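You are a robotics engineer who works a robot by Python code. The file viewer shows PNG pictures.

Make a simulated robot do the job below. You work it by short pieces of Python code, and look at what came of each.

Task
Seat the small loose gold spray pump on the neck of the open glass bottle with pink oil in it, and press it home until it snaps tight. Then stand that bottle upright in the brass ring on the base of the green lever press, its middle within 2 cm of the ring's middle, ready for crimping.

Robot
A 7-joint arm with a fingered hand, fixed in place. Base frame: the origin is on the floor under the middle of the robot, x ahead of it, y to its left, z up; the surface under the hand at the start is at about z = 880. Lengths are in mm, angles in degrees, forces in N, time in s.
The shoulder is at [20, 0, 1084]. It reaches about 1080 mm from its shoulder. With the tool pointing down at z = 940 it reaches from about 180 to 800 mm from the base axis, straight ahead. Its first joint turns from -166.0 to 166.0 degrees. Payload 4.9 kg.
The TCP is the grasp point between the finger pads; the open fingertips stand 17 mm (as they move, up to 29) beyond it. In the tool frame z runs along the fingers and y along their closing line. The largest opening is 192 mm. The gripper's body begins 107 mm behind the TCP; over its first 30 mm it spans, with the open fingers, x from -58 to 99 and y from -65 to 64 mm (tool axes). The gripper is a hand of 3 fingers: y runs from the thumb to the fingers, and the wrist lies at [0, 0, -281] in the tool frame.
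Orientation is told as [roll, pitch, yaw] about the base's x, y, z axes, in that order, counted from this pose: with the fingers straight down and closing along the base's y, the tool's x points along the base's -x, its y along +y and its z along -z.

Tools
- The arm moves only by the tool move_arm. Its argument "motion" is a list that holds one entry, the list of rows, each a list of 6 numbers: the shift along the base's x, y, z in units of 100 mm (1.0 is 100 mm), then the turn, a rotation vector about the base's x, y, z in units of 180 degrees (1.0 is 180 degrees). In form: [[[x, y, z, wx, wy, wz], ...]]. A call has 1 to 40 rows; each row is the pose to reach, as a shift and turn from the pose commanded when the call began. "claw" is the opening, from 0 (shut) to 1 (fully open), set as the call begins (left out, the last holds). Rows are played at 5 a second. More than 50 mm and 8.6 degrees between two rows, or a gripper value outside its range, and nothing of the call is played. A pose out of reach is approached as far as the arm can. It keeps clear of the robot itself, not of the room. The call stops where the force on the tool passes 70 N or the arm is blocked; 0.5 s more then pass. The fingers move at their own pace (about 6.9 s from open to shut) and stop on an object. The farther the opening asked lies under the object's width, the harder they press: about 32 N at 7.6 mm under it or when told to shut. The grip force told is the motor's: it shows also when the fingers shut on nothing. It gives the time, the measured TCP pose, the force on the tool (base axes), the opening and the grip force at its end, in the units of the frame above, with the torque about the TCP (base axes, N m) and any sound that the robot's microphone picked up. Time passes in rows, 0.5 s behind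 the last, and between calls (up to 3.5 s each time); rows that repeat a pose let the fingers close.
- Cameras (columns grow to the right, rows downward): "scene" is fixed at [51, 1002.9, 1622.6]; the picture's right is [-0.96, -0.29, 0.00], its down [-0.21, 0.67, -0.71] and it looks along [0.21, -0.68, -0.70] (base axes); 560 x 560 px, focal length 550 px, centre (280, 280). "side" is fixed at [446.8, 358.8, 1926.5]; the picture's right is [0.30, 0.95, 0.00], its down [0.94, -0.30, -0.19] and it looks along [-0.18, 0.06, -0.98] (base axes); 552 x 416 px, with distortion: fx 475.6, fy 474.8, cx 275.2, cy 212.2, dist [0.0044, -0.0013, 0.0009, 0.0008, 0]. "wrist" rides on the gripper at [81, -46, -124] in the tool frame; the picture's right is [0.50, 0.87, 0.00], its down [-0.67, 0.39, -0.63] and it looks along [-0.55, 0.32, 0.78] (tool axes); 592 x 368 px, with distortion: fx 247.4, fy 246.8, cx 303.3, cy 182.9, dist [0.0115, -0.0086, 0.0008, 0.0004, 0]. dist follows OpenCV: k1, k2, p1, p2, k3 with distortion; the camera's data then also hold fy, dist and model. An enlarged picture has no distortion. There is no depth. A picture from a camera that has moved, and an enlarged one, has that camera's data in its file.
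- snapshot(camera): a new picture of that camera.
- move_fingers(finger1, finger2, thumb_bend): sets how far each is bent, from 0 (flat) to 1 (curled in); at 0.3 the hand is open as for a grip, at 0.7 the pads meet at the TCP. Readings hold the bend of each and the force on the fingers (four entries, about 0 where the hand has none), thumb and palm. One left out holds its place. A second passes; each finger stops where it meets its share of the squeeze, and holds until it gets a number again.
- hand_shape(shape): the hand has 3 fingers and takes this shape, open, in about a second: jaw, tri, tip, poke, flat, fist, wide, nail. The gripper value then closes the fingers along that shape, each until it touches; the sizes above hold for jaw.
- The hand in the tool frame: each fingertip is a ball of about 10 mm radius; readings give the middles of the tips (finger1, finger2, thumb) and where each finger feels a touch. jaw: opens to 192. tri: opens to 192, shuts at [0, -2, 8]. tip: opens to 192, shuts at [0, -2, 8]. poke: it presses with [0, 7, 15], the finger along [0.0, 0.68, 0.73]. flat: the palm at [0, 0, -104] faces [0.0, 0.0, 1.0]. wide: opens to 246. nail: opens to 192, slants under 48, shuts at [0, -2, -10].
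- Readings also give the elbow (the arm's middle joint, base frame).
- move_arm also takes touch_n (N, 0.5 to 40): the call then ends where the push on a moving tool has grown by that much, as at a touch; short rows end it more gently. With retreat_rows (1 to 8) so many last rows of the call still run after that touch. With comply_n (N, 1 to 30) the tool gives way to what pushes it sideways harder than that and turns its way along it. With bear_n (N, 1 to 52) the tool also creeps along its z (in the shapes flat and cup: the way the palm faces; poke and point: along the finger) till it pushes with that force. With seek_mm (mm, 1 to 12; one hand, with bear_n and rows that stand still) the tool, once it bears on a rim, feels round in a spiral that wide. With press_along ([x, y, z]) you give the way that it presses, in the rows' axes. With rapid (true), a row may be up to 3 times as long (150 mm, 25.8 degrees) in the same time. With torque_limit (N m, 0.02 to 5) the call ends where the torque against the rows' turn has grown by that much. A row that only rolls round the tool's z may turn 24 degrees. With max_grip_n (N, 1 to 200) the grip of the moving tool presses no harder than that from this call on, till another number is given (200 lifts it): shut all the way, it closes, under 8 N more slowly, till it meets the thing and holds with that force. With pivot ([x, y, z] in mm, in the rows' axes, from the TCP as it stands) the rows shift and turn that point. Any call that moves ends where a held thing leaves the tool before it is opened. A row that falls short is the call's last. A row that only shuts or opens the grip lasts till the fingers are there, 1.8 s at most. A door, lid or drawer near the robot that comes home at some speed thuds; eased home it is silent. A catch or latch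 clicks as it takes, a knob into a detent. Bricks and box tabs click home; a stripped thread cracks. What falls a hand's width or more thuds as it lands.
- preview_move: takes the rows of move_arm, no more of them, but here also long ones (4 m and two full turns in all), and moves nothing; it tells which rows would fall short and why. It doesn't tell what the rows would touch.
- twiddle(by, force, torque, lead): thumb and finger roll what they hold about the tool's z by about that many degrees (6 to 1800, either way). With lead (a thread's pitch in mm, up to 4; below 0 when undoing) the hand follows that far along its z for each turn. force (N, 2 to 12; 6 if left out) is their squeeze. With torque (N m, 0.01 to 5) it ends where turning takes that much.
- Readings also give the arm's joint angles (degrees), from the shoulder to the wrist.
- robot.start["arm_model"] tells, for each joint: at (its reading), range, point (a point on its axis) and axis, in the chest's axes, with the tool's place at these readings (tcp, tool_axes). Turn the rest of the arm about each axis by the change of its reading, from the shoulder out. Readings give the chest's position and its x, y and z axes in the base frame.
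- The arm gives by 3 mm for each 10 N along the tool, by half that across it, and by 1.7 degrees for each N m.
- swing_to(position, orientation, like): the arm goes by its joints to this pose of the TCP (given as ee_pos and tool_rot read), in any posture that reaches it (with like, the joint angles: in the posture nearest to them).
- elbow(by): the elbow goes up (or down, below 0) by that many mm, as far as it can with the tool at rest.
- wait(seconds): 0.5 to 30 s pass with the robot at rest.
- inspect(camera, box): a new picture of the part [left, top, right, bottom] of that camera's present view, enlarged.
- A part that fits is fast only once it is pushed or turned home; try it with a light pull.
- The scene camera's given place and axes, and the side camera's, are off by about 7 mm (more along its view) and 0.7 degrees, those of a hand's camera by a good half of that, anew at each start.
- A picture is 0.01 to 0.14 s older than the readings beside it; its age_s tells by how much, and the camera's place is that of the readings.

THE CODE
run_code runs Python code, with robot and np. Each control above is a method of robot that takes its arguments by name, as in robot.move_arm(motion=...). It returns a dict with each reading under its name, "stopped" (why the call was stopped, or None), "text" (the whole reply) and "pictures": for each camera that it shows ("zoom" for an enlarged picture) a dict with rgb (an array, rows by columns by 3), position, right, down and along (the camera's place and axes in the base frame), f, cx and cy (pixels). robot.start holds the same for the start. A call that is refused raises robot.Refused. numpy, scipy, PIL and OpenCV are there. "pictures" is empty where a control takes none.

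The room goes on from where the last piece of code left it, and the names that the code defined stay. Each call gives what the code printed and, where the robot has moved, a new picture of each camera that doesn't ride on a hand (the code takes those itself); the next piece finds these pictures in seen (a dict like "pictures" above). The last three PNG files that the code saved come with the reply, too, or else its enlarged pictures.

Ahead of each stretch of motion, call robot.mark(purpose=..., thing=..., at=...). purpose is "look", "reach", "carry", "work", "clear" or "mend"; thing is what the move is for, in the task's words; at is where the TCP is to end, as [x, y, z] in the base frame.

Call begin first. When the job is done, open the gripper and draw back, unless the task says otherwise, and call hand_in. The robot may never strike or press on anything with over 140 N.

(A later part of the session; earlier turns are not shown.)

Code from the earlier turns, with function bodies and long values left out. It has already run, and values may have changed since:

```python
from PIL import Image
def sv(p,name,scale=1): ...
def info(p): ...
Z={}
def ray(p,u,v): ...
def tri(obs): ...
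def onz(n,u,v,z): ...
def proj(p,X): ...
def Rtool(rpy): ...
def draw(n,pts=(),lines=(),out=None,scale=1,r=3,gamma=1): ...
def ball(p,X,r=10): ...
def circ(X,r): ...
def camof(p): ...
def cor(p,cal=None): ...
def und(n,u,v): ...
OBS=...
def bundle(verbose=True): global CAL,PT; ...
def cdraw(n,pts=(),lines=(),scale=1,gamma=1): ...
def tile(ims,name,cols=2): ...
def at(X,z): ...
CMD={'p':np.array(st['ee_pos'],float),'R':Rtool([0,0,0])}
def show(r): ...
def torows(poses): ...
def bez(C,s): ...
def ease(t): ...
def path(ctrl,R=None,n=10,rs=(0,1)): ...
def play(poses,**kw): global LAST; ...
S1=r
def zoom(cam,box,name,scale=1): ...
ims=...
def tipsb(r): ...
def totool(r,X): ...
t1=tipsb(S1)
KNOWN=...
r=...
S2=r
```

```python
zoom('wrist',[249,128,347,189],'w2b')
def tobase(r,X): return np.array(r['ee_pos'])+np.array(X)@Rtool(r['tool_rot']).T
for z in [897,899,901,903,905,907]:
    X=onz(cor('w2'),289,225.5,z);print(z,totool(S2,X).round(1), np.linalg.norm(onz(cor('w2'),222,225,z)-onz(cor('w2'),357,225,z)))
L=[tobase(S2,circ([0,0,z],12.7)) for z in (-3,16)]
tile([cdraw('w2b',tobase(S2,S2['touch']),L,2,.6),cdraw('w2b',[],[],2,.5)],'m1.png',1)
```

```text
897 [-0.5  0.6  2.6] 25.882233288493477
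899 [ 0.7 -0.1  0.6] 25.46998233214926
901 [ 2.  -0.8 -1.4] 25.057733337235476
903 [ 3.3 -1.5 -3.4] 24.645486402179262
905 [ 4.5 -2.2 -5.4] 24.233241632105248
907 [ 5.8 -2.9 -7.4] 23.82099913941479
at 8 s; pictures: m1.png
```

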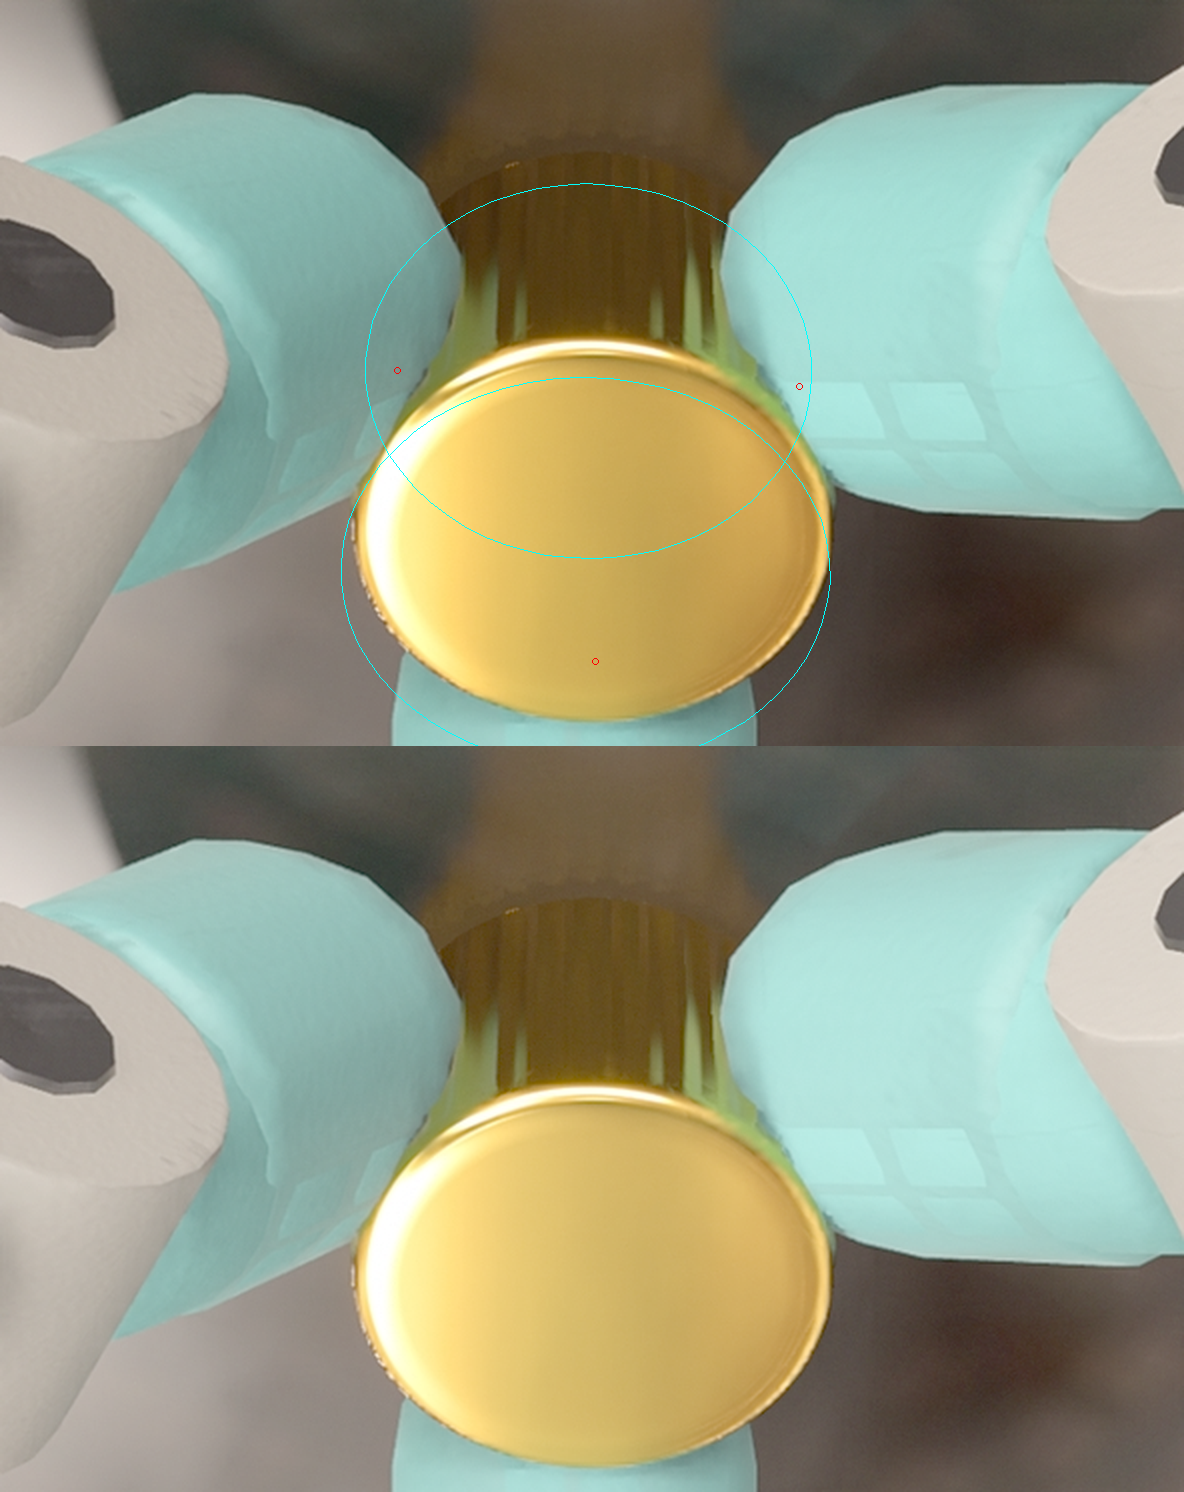

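```python
ps=path([[135,572,1080],[330,430,1100],[517.3,272.4,1085],[517.3,272.4,1022]],Rtool([0,0,-90]),26)
print(np.abs(np.diff([p for p,R in ps],axis=0)).max(0))
print(robot.preview_move(motion=[torows(ps)])['text'])
robot.mark(purpose='carry',thing='gold spray pump',at=[517.3,272.4,992])
r=play(ps);S3=r
Z['W3']=robot.snapshot(camera='wrist')['pictures']['wrist'];sv(Z['W3'],'W3.png',2)
tile([zoom('wrist',[239,105,357,179],'w3'),zoom('scene',[120,190,190,260],'s3'),zoom('side',[207,320,287,380],'d3')],'m1.png')
```

```text
[34.4387516  27.03026517 20.12819791]
every row is in reach
fingertips at the last pose, as now bent (base frame): [[527.0, 289.0, 1017.0], [526.0, 257.0, 1017.0], [499.0, 273.0, 1017.0]]
time_s: 13.4
ee_pos: [516.9, 272.6, 1022.0]
tool_rot: [-0.1, 0.0, -89.7]
ft_force: [0.4, -0.1, 0.0]
ft_torque: [0.01, 0.0, 0.03]
opening: 23.2
finger_force: 31.9
shape: jaw
bend: [0.66, 0.67, 0.65]
finger forces: [32.1, 28.3, 0.0, 0.0, 27.5, 0.0]
fingertips: [[16.7, 9.4, 7.1], [-15.4, 11.0, 5.2], [0.2, -18.6, 5.2]]
touch: [[11.9, 7.2, 5.6], [-9.7, 7.1, 6.0], [1.0, -12.1, 6.1]]
joint angles: [-35.6, 11.6, 14.9, 82.6, 0.1, 70.9, 35.3]
elbow: [146.1, 91.4, 1404.8]
joints allow a turn about the tool's z of: [130.0, -200.0]
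chest position: [1.3, -0.8, 1083.5]
chest axes: [[1.0, 0.0002, -0.0001], [-0.0002, 1.0, -0.0001], [0.0001, 0.0001, 1.0]]
at 13 s; pictures: scene, side, W3.png, m1.png
```

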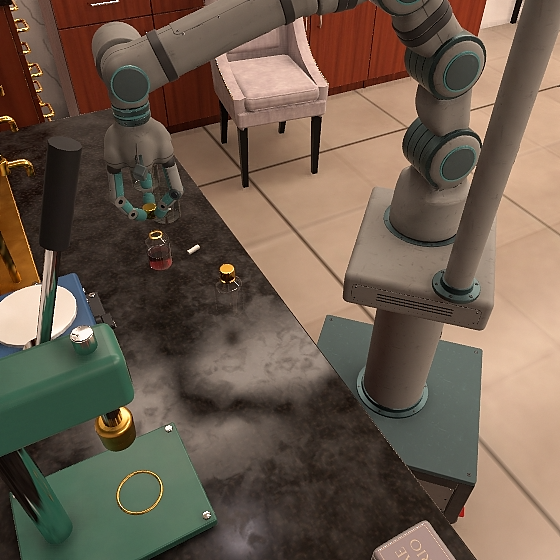

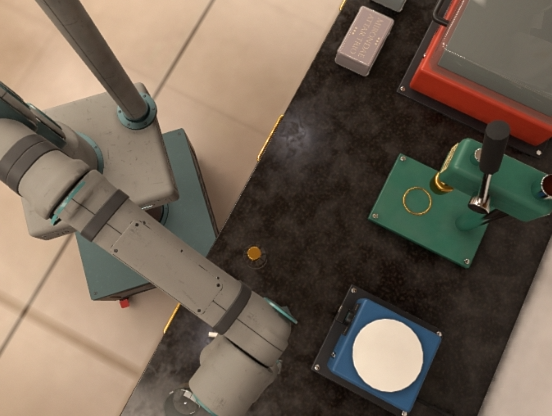

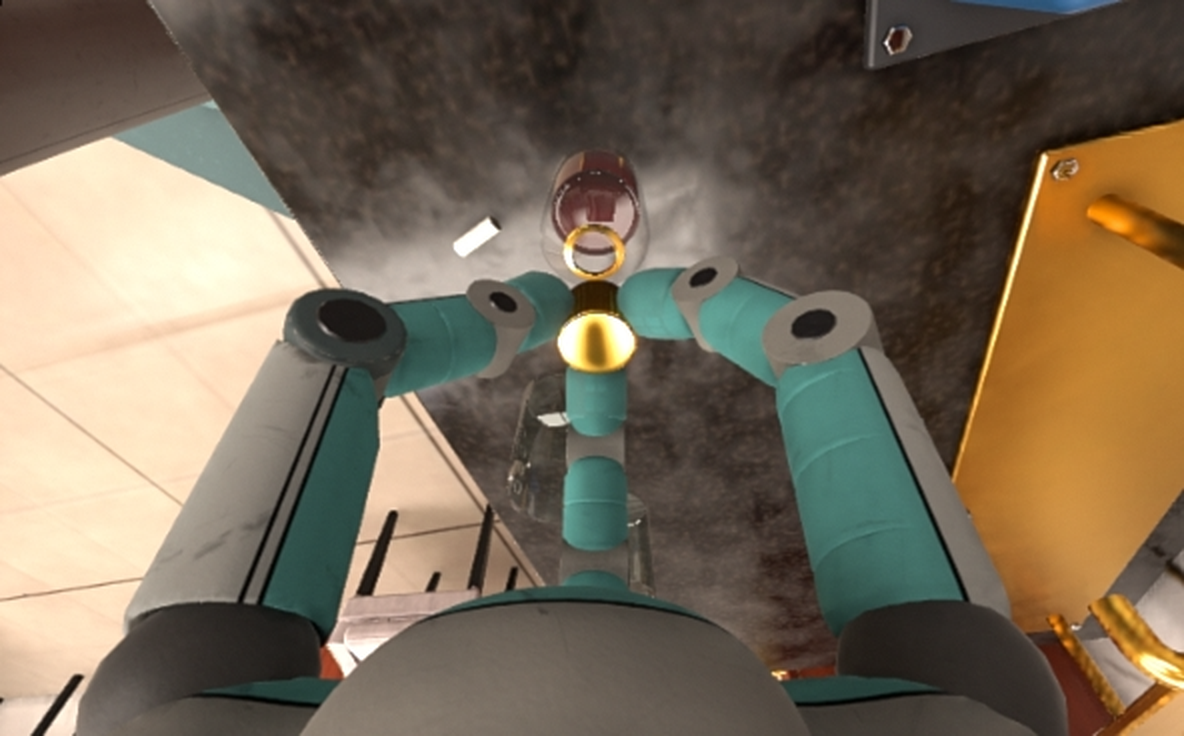

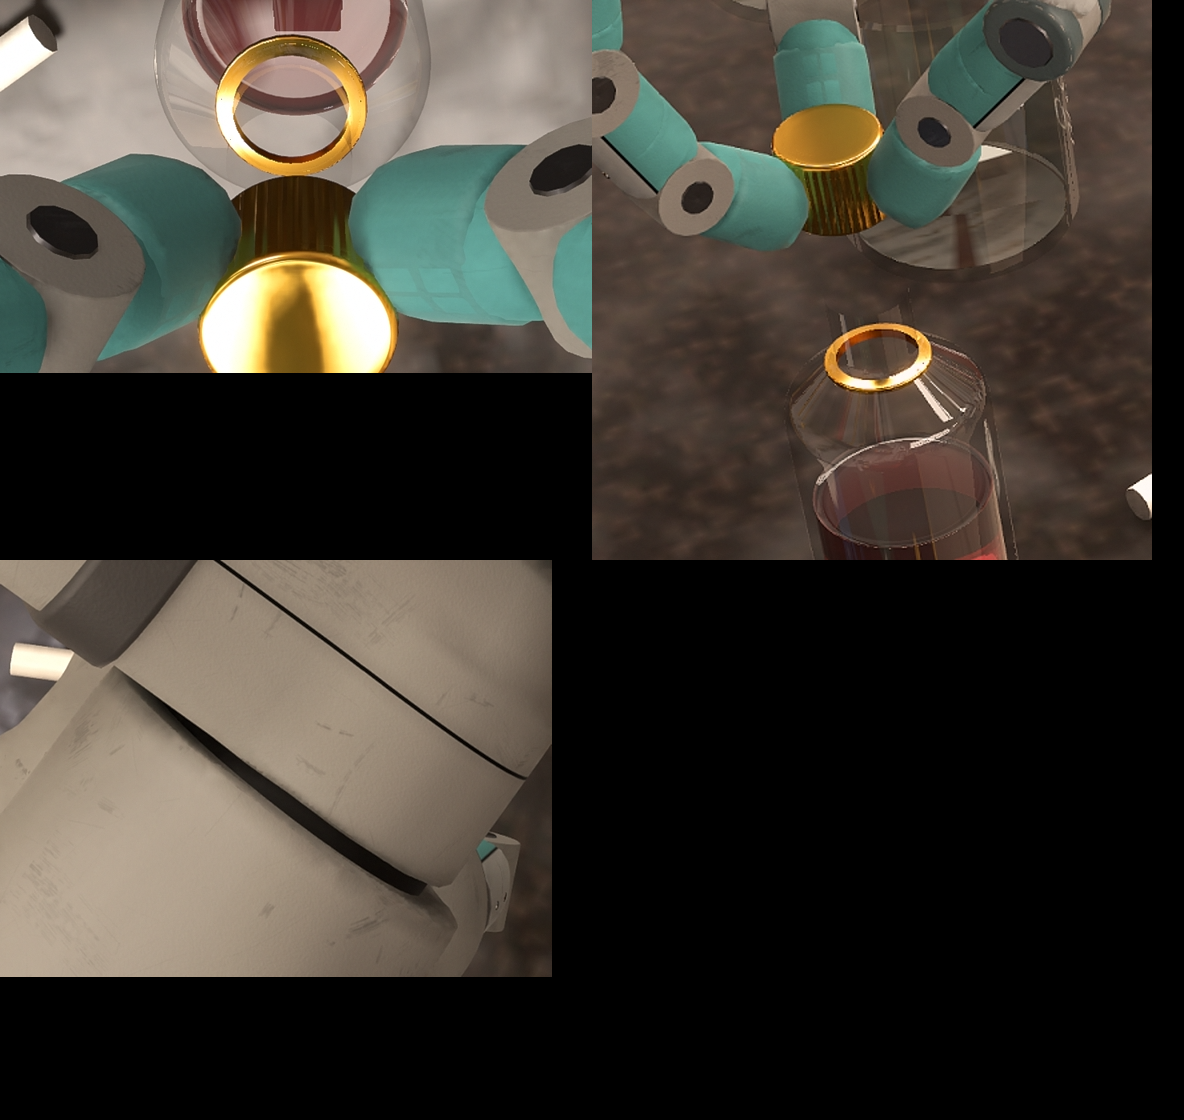

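```python
zoom('wrist',[249,130,347,191],'w3b');zoom('scene',[130,190,170,230],'s3b');zoom('wrist',[210,65,340,146],'w3c')
L=[tobase(S3,circ([0.3,0.1,z],12.7)) for z in (1,20)]
tile([cdraw('w3b',[],L,2,.6),cdraw('w3b',[],[],2,.6)],'m1.png',1)
tile([cdraw('s3b',[],L,1.5,.6),cdraw('s3b',[],[],1.5,.6)],'m2.png',2)
tile([cdraw('w3c',[PT['white']],[circ(PT['collar'],13)],2,.8)],'m3.png',1)
```

```text
at 13 s; pictures: m1.png, m2.png, m3.png
```

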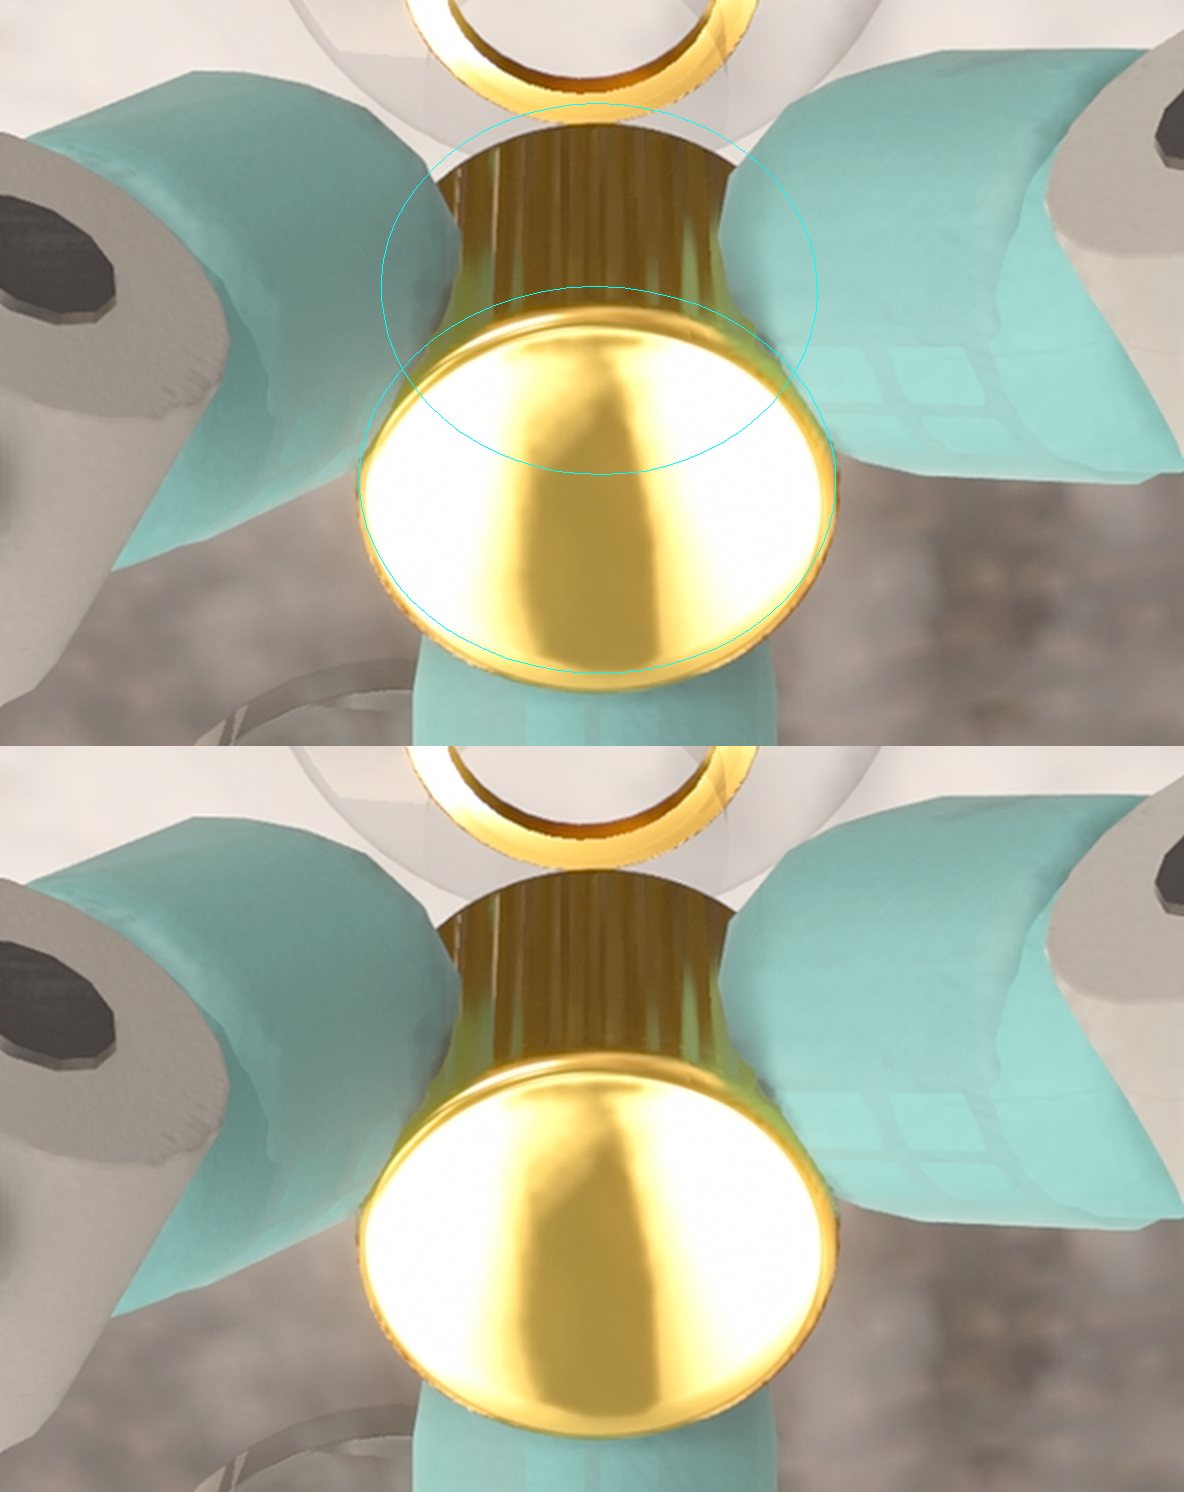

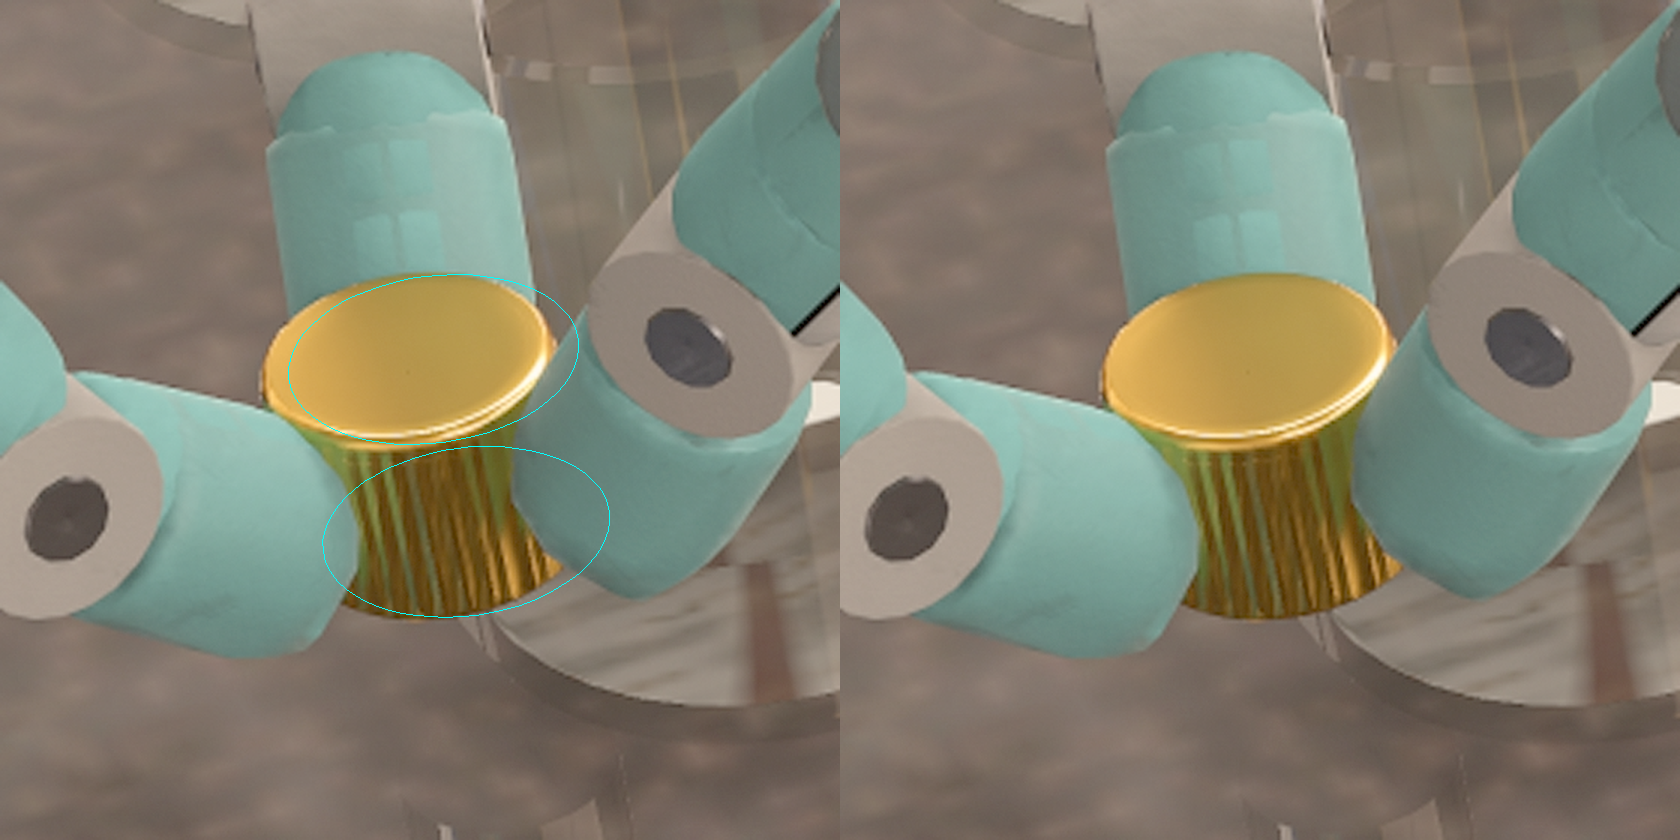

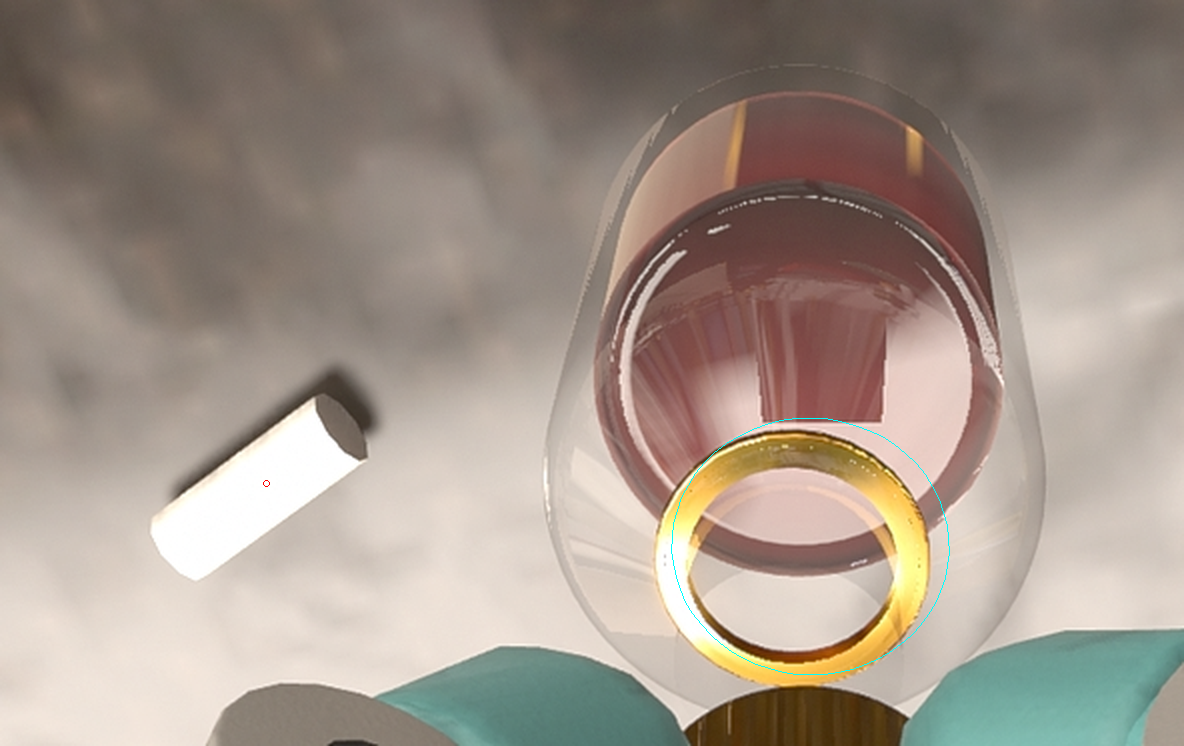

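```python
OBS['collar'].append(('w3c',395.8,280.3));OBS['white'].append(('w3c',129.3,243.3))
OBS['held']=[('w3b',298.8,253),('s3b',272.5,240.5)]
H=tobase(S3,[0.3,0.2,0.3])
KNOWN+=[(H,'w3b',298.8,253,.8),(H,'s3b',272.5,240.5,.8)]
bundle()
print('held in tool',totool(S3,PT['held']),'collar in tool',totool(S3,PT['collar']))
print('delta',PT['collar']-PT['held'])
for z in [952,954,956,958]:
    print(z,onz(cor('w3c'),395.8,280.3,z),onz(cor('bot_scene'),241,117,z),onz(cor('bot_side'),260,229,z),onz(cor('bot_wrist'),216,285,z))
for z in [1020,1021,1022,1023]:
    print(z,onz(cor('w3b'),298.8,253,z),onz(cor('s3b'),272.5,240.5,z))
```

```text
[[ 1.66 -5.93 -7.61  0.9   0.58 -0.16]
 [-2.91  0.29  1.35 -0.25  0.02  0.16]
 [ 1.82  2.08 -2.95  0.26  0.46  0.23]] cost 15.832903414683656
pump [133.9 572.8 896.7] [0.6 0.5 1.1]
collar [516.2 271.6 955.2] [0.6 0.6 1.2]
ring [328.9 724.8 892.2] [0.9 0.7 1.6]
captop [338.9 346.  978.8] [0.5 0.5 1. ]
bolt1 [332.2 623.3 896.2] [0.7 0.5 1.1]
bolt2 [227.7 728.3 897.3] [0.8 0.6 1.2]
bolt3 [486.9 778.  895.2] [1.  1.4 2.2]
white [469.6 214.7 882.3] [0.5 0.7 1.4]
held [ 517.8  272.3 1021.1] [1.2 1.9 2.4]
[-0.4  0.3 -0.2 -0.3 -0.  -0.3  0.   0.3 -0.1  0.3 -0.  -0.6 -0.9  0.2
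  0.4 -0.4  0.1 -0.   0.1  0.  -0.6 -0.2  0.5 -0.5 -0.3  0.1  0.4  0.6
  0.1  0.8  0.6 -0.3 -0.4  0.7 -0.1  0.6  0.  -0.6 -0.6  0.7 -0.1  0.3
  0.3 -0.1 -0.2 -0.   0.4  0.4  0.3 -0.4 -0.5  0.4  0.5 -0.1  0.5 -0.1
 -0.6 -0.7  0.2 -0.5  0.1 -0.3 -0.6 -0.6  0.3 -0.1  0.4 -0.5 -0.9 -0.4
  0.7  0.1  1.4  1.2 -1.2 -0.  -0.1 -0.1  1.  -1.2 -0.8 -0.5 -0.1 -0.4
  0.7 -0.2]
held in tool [-0.26086456  0.91997752  0.92416963] collar in tool [-1.02634694 -0.62760126 66.76448999]
delta [ -1.65845857  -0.77417661 -65.83751905]
952 [516.8 269.9 952. ] [518.5 267.8 952. ] [516.7 271.2 952. ] [518.6 271.6 952. ]
954 [516.4 270.7 954. ] [517.1 270.  954. ] [516.6 271.4 954. ] [516.8 271.9 954. ]
956 [515.9 271.6 956. ] [515.7 272.1 956. ] [516.4 271.6 956. ] [515.1 272.1 956. ]
958 [515.5 272.4 958. ] [514.3 274.3 958. ] [516.3 271.7 958. ] [513.4 272.3 958. ]
1020 [ 518.   271.5 1020. ] [ 518.8  271.3 1020. ]
1021 [ 517.6  272.1 1021. ] [ 518.1  272.5 1021. ]
1022 [ 517.3  272.7 1022. ] [ 517.3  273.7 1022. ]
1023 [ 516.9  273.4 1023. ] [ 516.5  274.9 1023. ]
at 13 s; pictures: none, as the robot has not moved
```

```python
robot.mark(purpose='carry',thing='gold spray pump',at=[515.8,271.6,980])
r=play(path([[516.2,271.4,995]],None,6))
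e=np.array([515.8,271.6])-np.array(r['ee_pos'][:2]);print('err',e)
i1=[zoom('wrist',[239,105,357,179],'w4'),zoom('scene',[125,200,185,260],'s4')];S4=r
x,y=CMD['p'][:2]+np.clip(e,-1.5,1.5)
ps=[(np.array([x,y,z]),CMD['R']) for z in np.arange(993,975,-2.)]
r=play(ps,touch_n=4);S5=r
tile(i1+[zoom('wrist',[239,105,357,179],'w5'),zoom('scene',[125,200,185,260],'s5')],'m1.png')
```

```text
time_s: 15.1
ee_pos: [515.6, 272.5, 995.5]
tool_rot: [-0.1, 0.0, -89.7]
ft_force: [0.7, -0.6, 0.3]
ft_torque: [0.03, -0.01, -0.03]
opening: 23.2
finger_force: 32.5
shape: jaw
bend: [0.66, 0.67, 0.65]
finger forces: [32.2, 28.4, 0.0, 0.1, 27.6, 0.1]
fingertips: [[16.7, 9.4, 7.1], [-15.4, 11.0, 5.2], [0.2, -18.6, 5.2]]
touch: [[12.3, 6.6, 6.0], [-9.8, 7.3, 6.9], [0.6, -11.7, 6.0]]
joint angles: [-35.6, 11.9, 16.4, 84.2, 0.1, 67.6, 35.3]
elbow: [146.6, 91.0, 1400.5]
joints allow a turn about the tool's z of: [130.0, -200.0]
chest position: [1.2, -0.8, 1083.5]
chest axes: [[1.0, 0.0002, -0.0001], [-0.0002, 1.0, -0.0001], [0.0001, 0.0001, 1.0]]
err [ 0.2 -0.9]
time_s: 17.7
ee_pos: [515.4, 271.8, 980.2]
tool_rot: [-0.1, 0.0, -89.7]
ft_force: [-0.8, -0.1, 1.4]
ft_torque: [0.02, -0.01, 0.01]
opening: 23.7
finger_force: 31.7
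shape: jaw
bend: [0.66, 0.67, 0.65]
finger forces: [32.2, 29.0, 0.0, 0.1, 26.8, 0.0]
fingertips: [[16.7, 9.4, 7.1], [-15.4, 11.0, 5.2], [0.2, -18.6, 5.2]]
touch: [[11.0, 7.3, 6.3], [-9.6, 6.8, 5.9], [1.1, -12.5, 6.2]]
joint angles: [-35.6, 12.1, 17.3, 84.9, 0.1, 65.7, 35.2]
elbow: [149.8, 93.9, 1398.7]
joints allow a turn about the tool's z of: [130.0, -200.0]
chest position: [1.2, -0.8, 1083.5]
chest axes: [[1.0, 0.0002, 0.0], [-0.0002, 1.0, -0.0001], [0.0, 0.0001, 1.0]]
stopped in row 9: the force on the tool changed by as much as was asked; the commanded pose now lies on the row's line, as far along as the tool got
at 18 s; pictures: scene, side, m1.png
```

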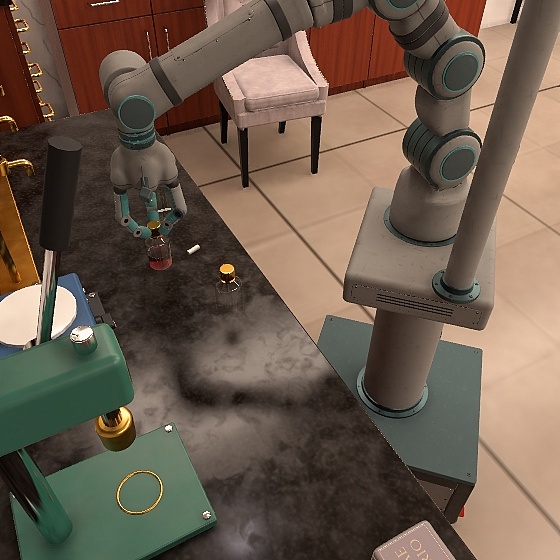

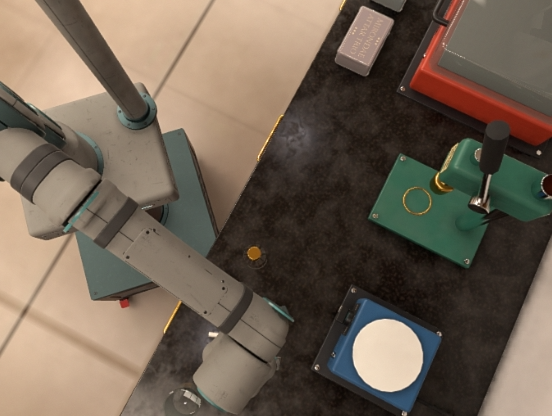

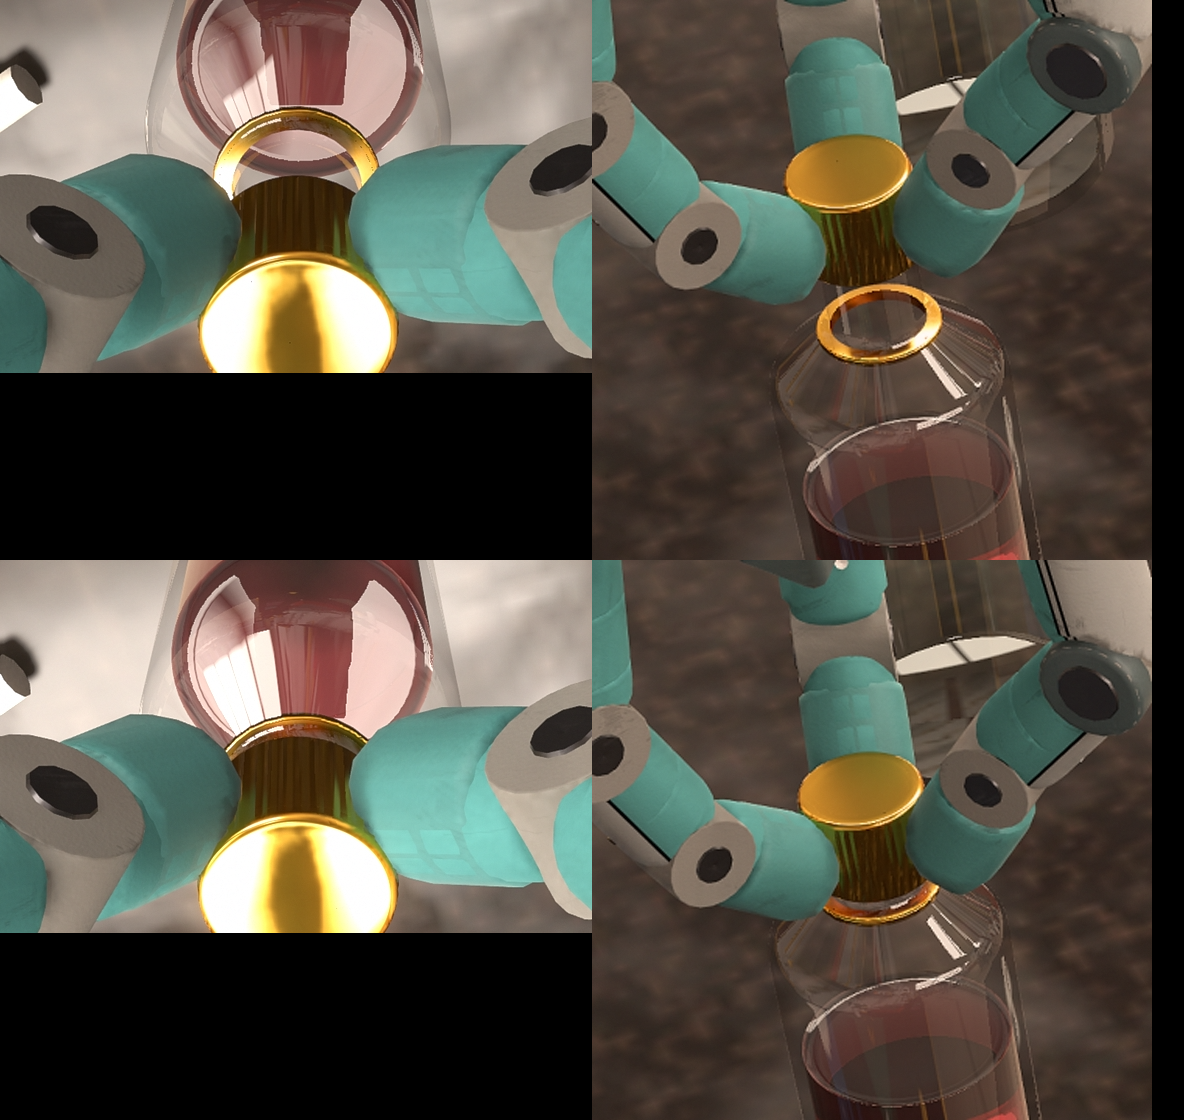

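```python
CMD['p']=np.array([x,y,979.7])
robot.mark(purpose='work',thing='gold spray pump',at=[515.4,271.8,977])
r=play([(CMD['p'],CMD['R'])]*8,bear_n=30);S6=r
tile([zoom('wrist',[239,105,357,179],'w6'),zoom('scene',[125,200,185,260],'s6')],'m1.png')
```

```text
time_s: 19.6
ee_pos: [518.8, 272.9, 976.4]
tool_rot: [0.7, 0.5, -89.6]
ft_force: [-0.5, -2.5, 27.5]
mean force: [-3.02, -1.26, 22.14]
ft_torque: [0.02, 0.0, 0.05]
opening: 25.1
finger_force: 32.1
shape: jaw
bend: [0.67, 0.68, 0.65]
finger forces: [35.1, 34.5, 0.1, 0.0, 34.8, 0.0]
fingertips: [[16.8, 9.5, 5.8], [-16.0, 7.7, 4.5], [0.2, -18.8, 6.0]]
touch: [[11.2, 6.9, 5.8], [-10.2, 5.8, 4.8], [1.8, -12.8, 6.2]]
joint angles: [-35.5, 12.1, 17.6, 85.1, 0.0, 64.4, 35.1]
elbow: [154.3, 92.1, 1398.9]
joints allow a turn about the tool's z of: [130.0, -200.0]
chest position: [0.9, -1.0, 1083.5]
chest axes: [[1.0, 0.0002, 0.0004], [-0.0002, 1.0, 0.0002], [-0.0004, -0.0002, 1.0]]
heard: snap
at 20 s; pictures: scene, side, m1.png
```

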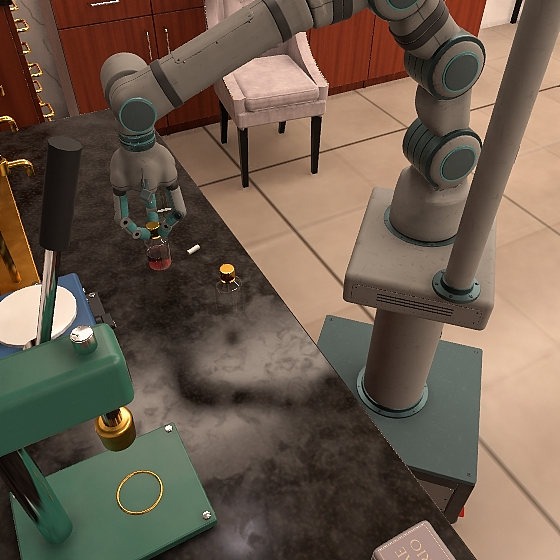

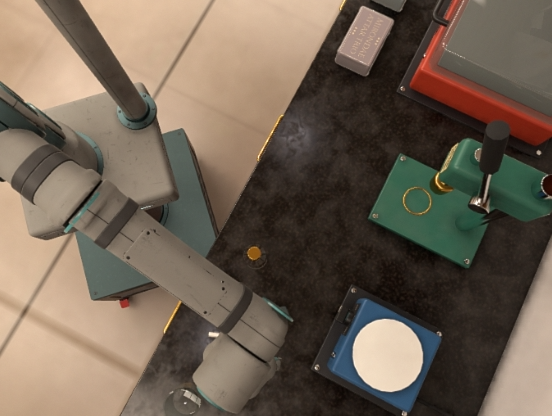

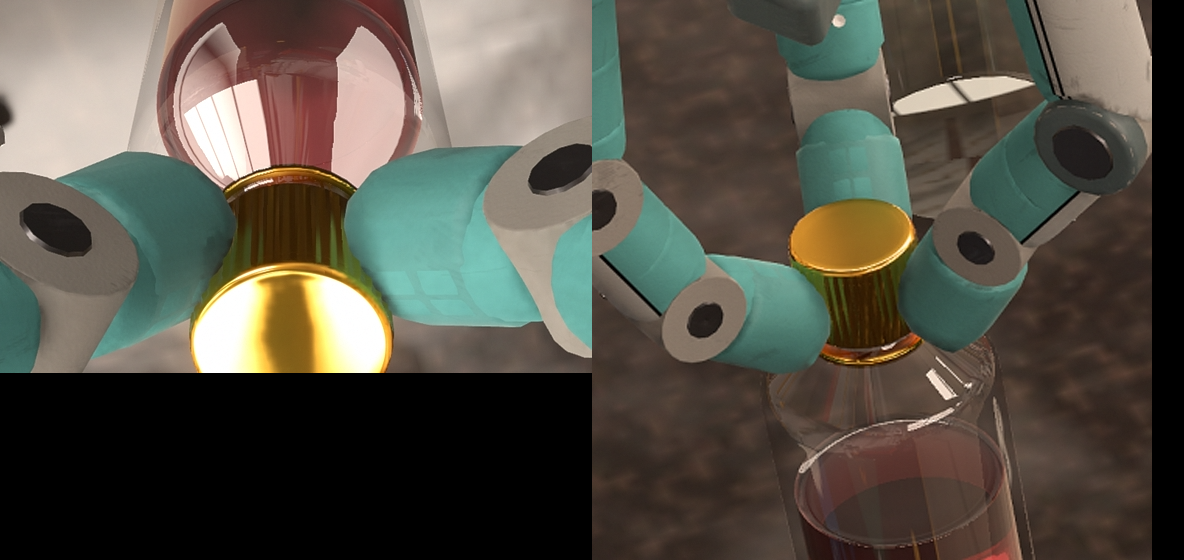

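```python
CMD['p']=np.array([x,y,969.])
robot.mark(purpose='work',thing='gold spray pump (light pull check)',at=[516,272,984])
r=play(path([[x,y,983]],None,5));S7=r
tile([Image.fromarray(Z['bot_scene']['rgb'].astype(np.uint8)),zoom('scene',[130,222,190,282],'s7'),zoom('scene',[125,200,185,260],'s7b'),zoom('wrist',[219,85,377,189],'w7')],'m1.png')
```

```text
time_s: 20.7
ee_pos: [517.1, 272.0, 977.0]
tool_rot: [0.4, 0.3, -89.7]
ft_force: [2.0, -0.2, 8.2]
ft_torque: [0.06, -0.05, -0.03]
opening: 25.0
finger_force: 31.5
shape: jaw
bend: [0.67, 0.68, 0.65]
finger forces: [33.6, 32.1, 0.0, 0.0, 30.1, 0.0]
fingertips: [[16.8, 9.5, 5.8], [-16.0, 7.7, 4.5], [0.2, -18.8, 6.0]]
touch: [[11.0, 6.6, 5.8], [-9.8, 6.3, 5.3], [1.5, -13.8, 5.8]]
joint angles: [-35.5, 12.1, 17.5, 85.0, 0.1, 65.0, 35.2]
elbow: [154.3, 92.1, 1398.9]
joints allow a turn about the tool's z of: [130.0, -200.0]
chest position: [1.2, -0.8, 1083.5]
chest axes: [[1.0, 0.0002, 0.0], [-0.0002, 1.0, 0.0], [0.0, 0.0, 1.0]]
at 21 s; pictures: scene, side, m1.png
```

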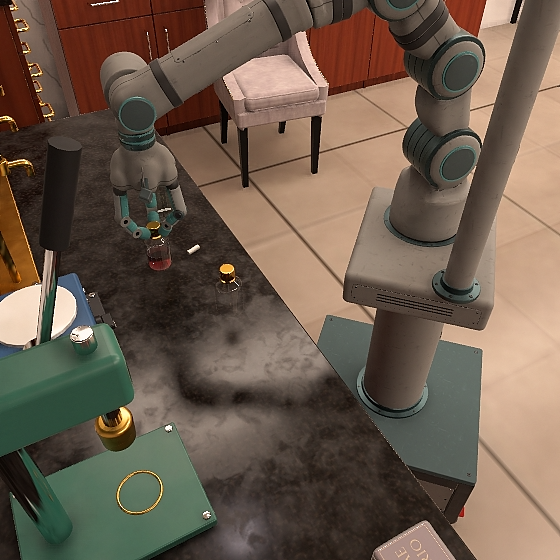

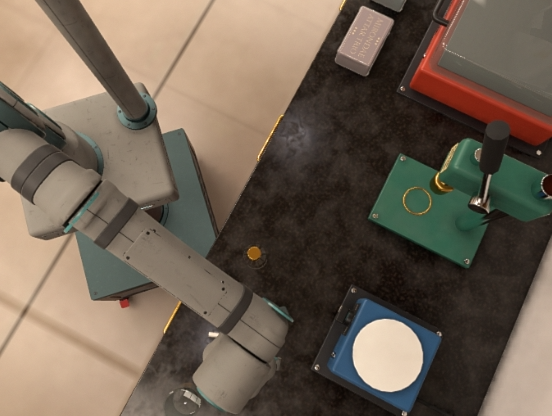

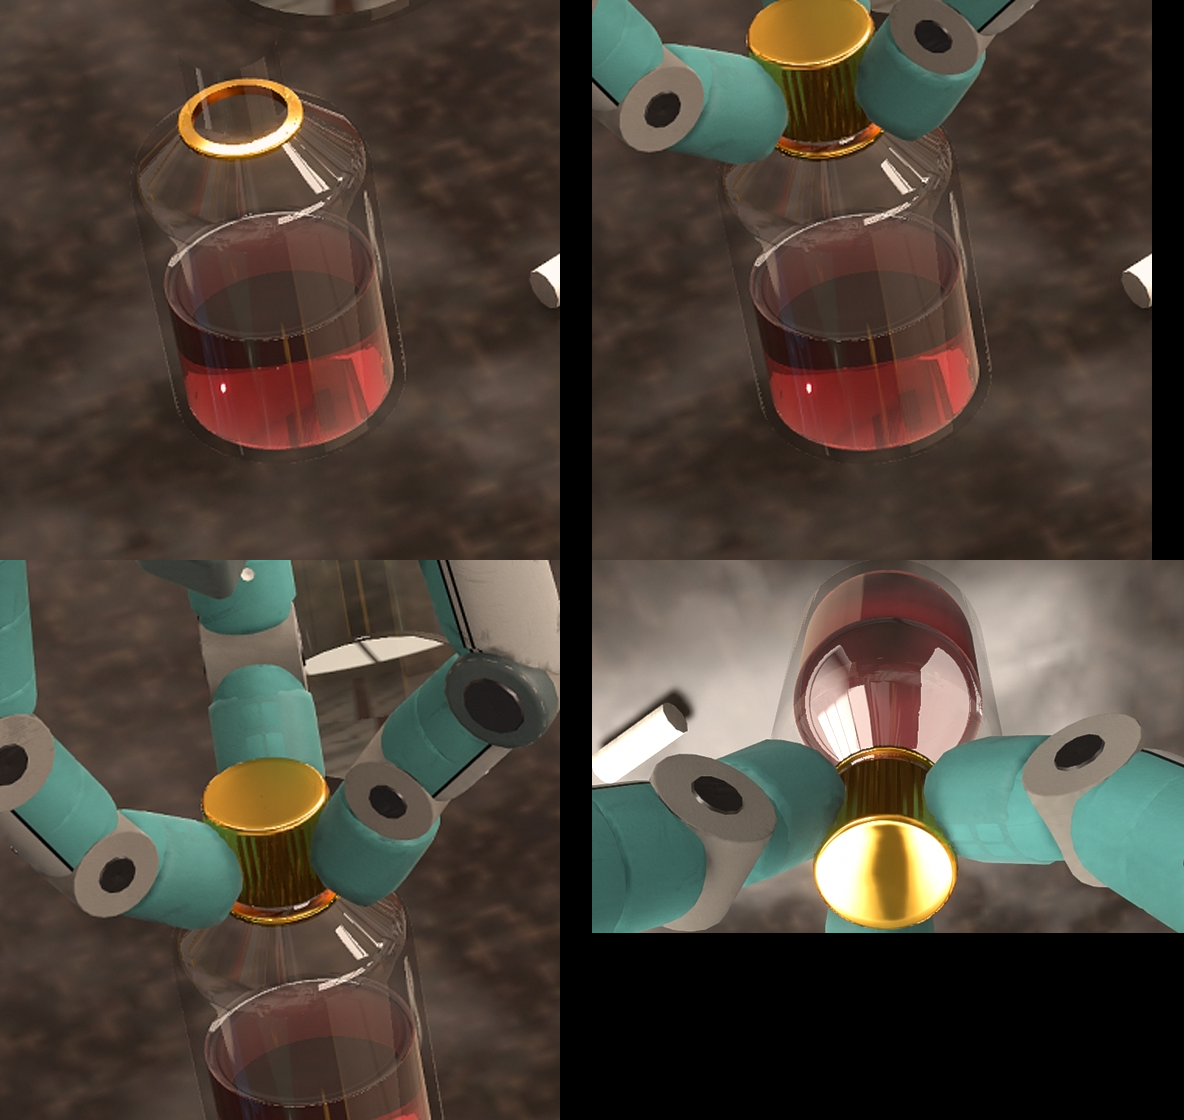

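```python
CMD['p']=np.array([x,y,971.5])
r=play(path([[x,y,983.5]],None,4));S8=r
tile([Image.fromarray(Z['s7']['rgb'].astype(np.uint8)),zoom('scene',[130,222,190,282],'s8'),zoom('scene',[125,200,185,260],'s8b'),zoom('wrist',[219,85,377,189],'w8')],'m1.png')
```

```text
time_s: 21.7
ee_pos: [517.2, 271.5, 984.2]
tool_rot: [0.0, 0.0, -89.7]
ft_force: [-0.5, 0.2, -1.8]
ft_torque: [-0.01, 0.05, 0.02]
opening: 24.3
finger_force: 31.6
shape: jaw
bend: [0.67, 0.68, 0.65]
finger forces: [29.9, 29.4, 0.0, 0.0, 28.7, 0.0]
fingertips: [[16.8, 9.5, 5.8], [-15.8, 7.9, 6.5], [0.2, -18.8, 6.0]]
touch: [[10.5, 6.4, 6.5], [-9.5, 6.0, 6.1], [2.1, -13.4, 5.6]]
joint angles: [-35.5, 12.1, 17.1, 84.6, 0.1, 66.3, 35.2]
elbow: [152.2, 93.4, 1399.2]
joints allow a turn about the tool's z of: [130.0, -200.0]
chest position: [1.3, -0.8, 1083.5]
chest axes: [[1.0, 0.0002, -0.0001], [-0.0002, 1.0, -0.0001], [0.0001, 0.0001, 1.0]]
at 22 s; pictures: scene, side, m1.png
```

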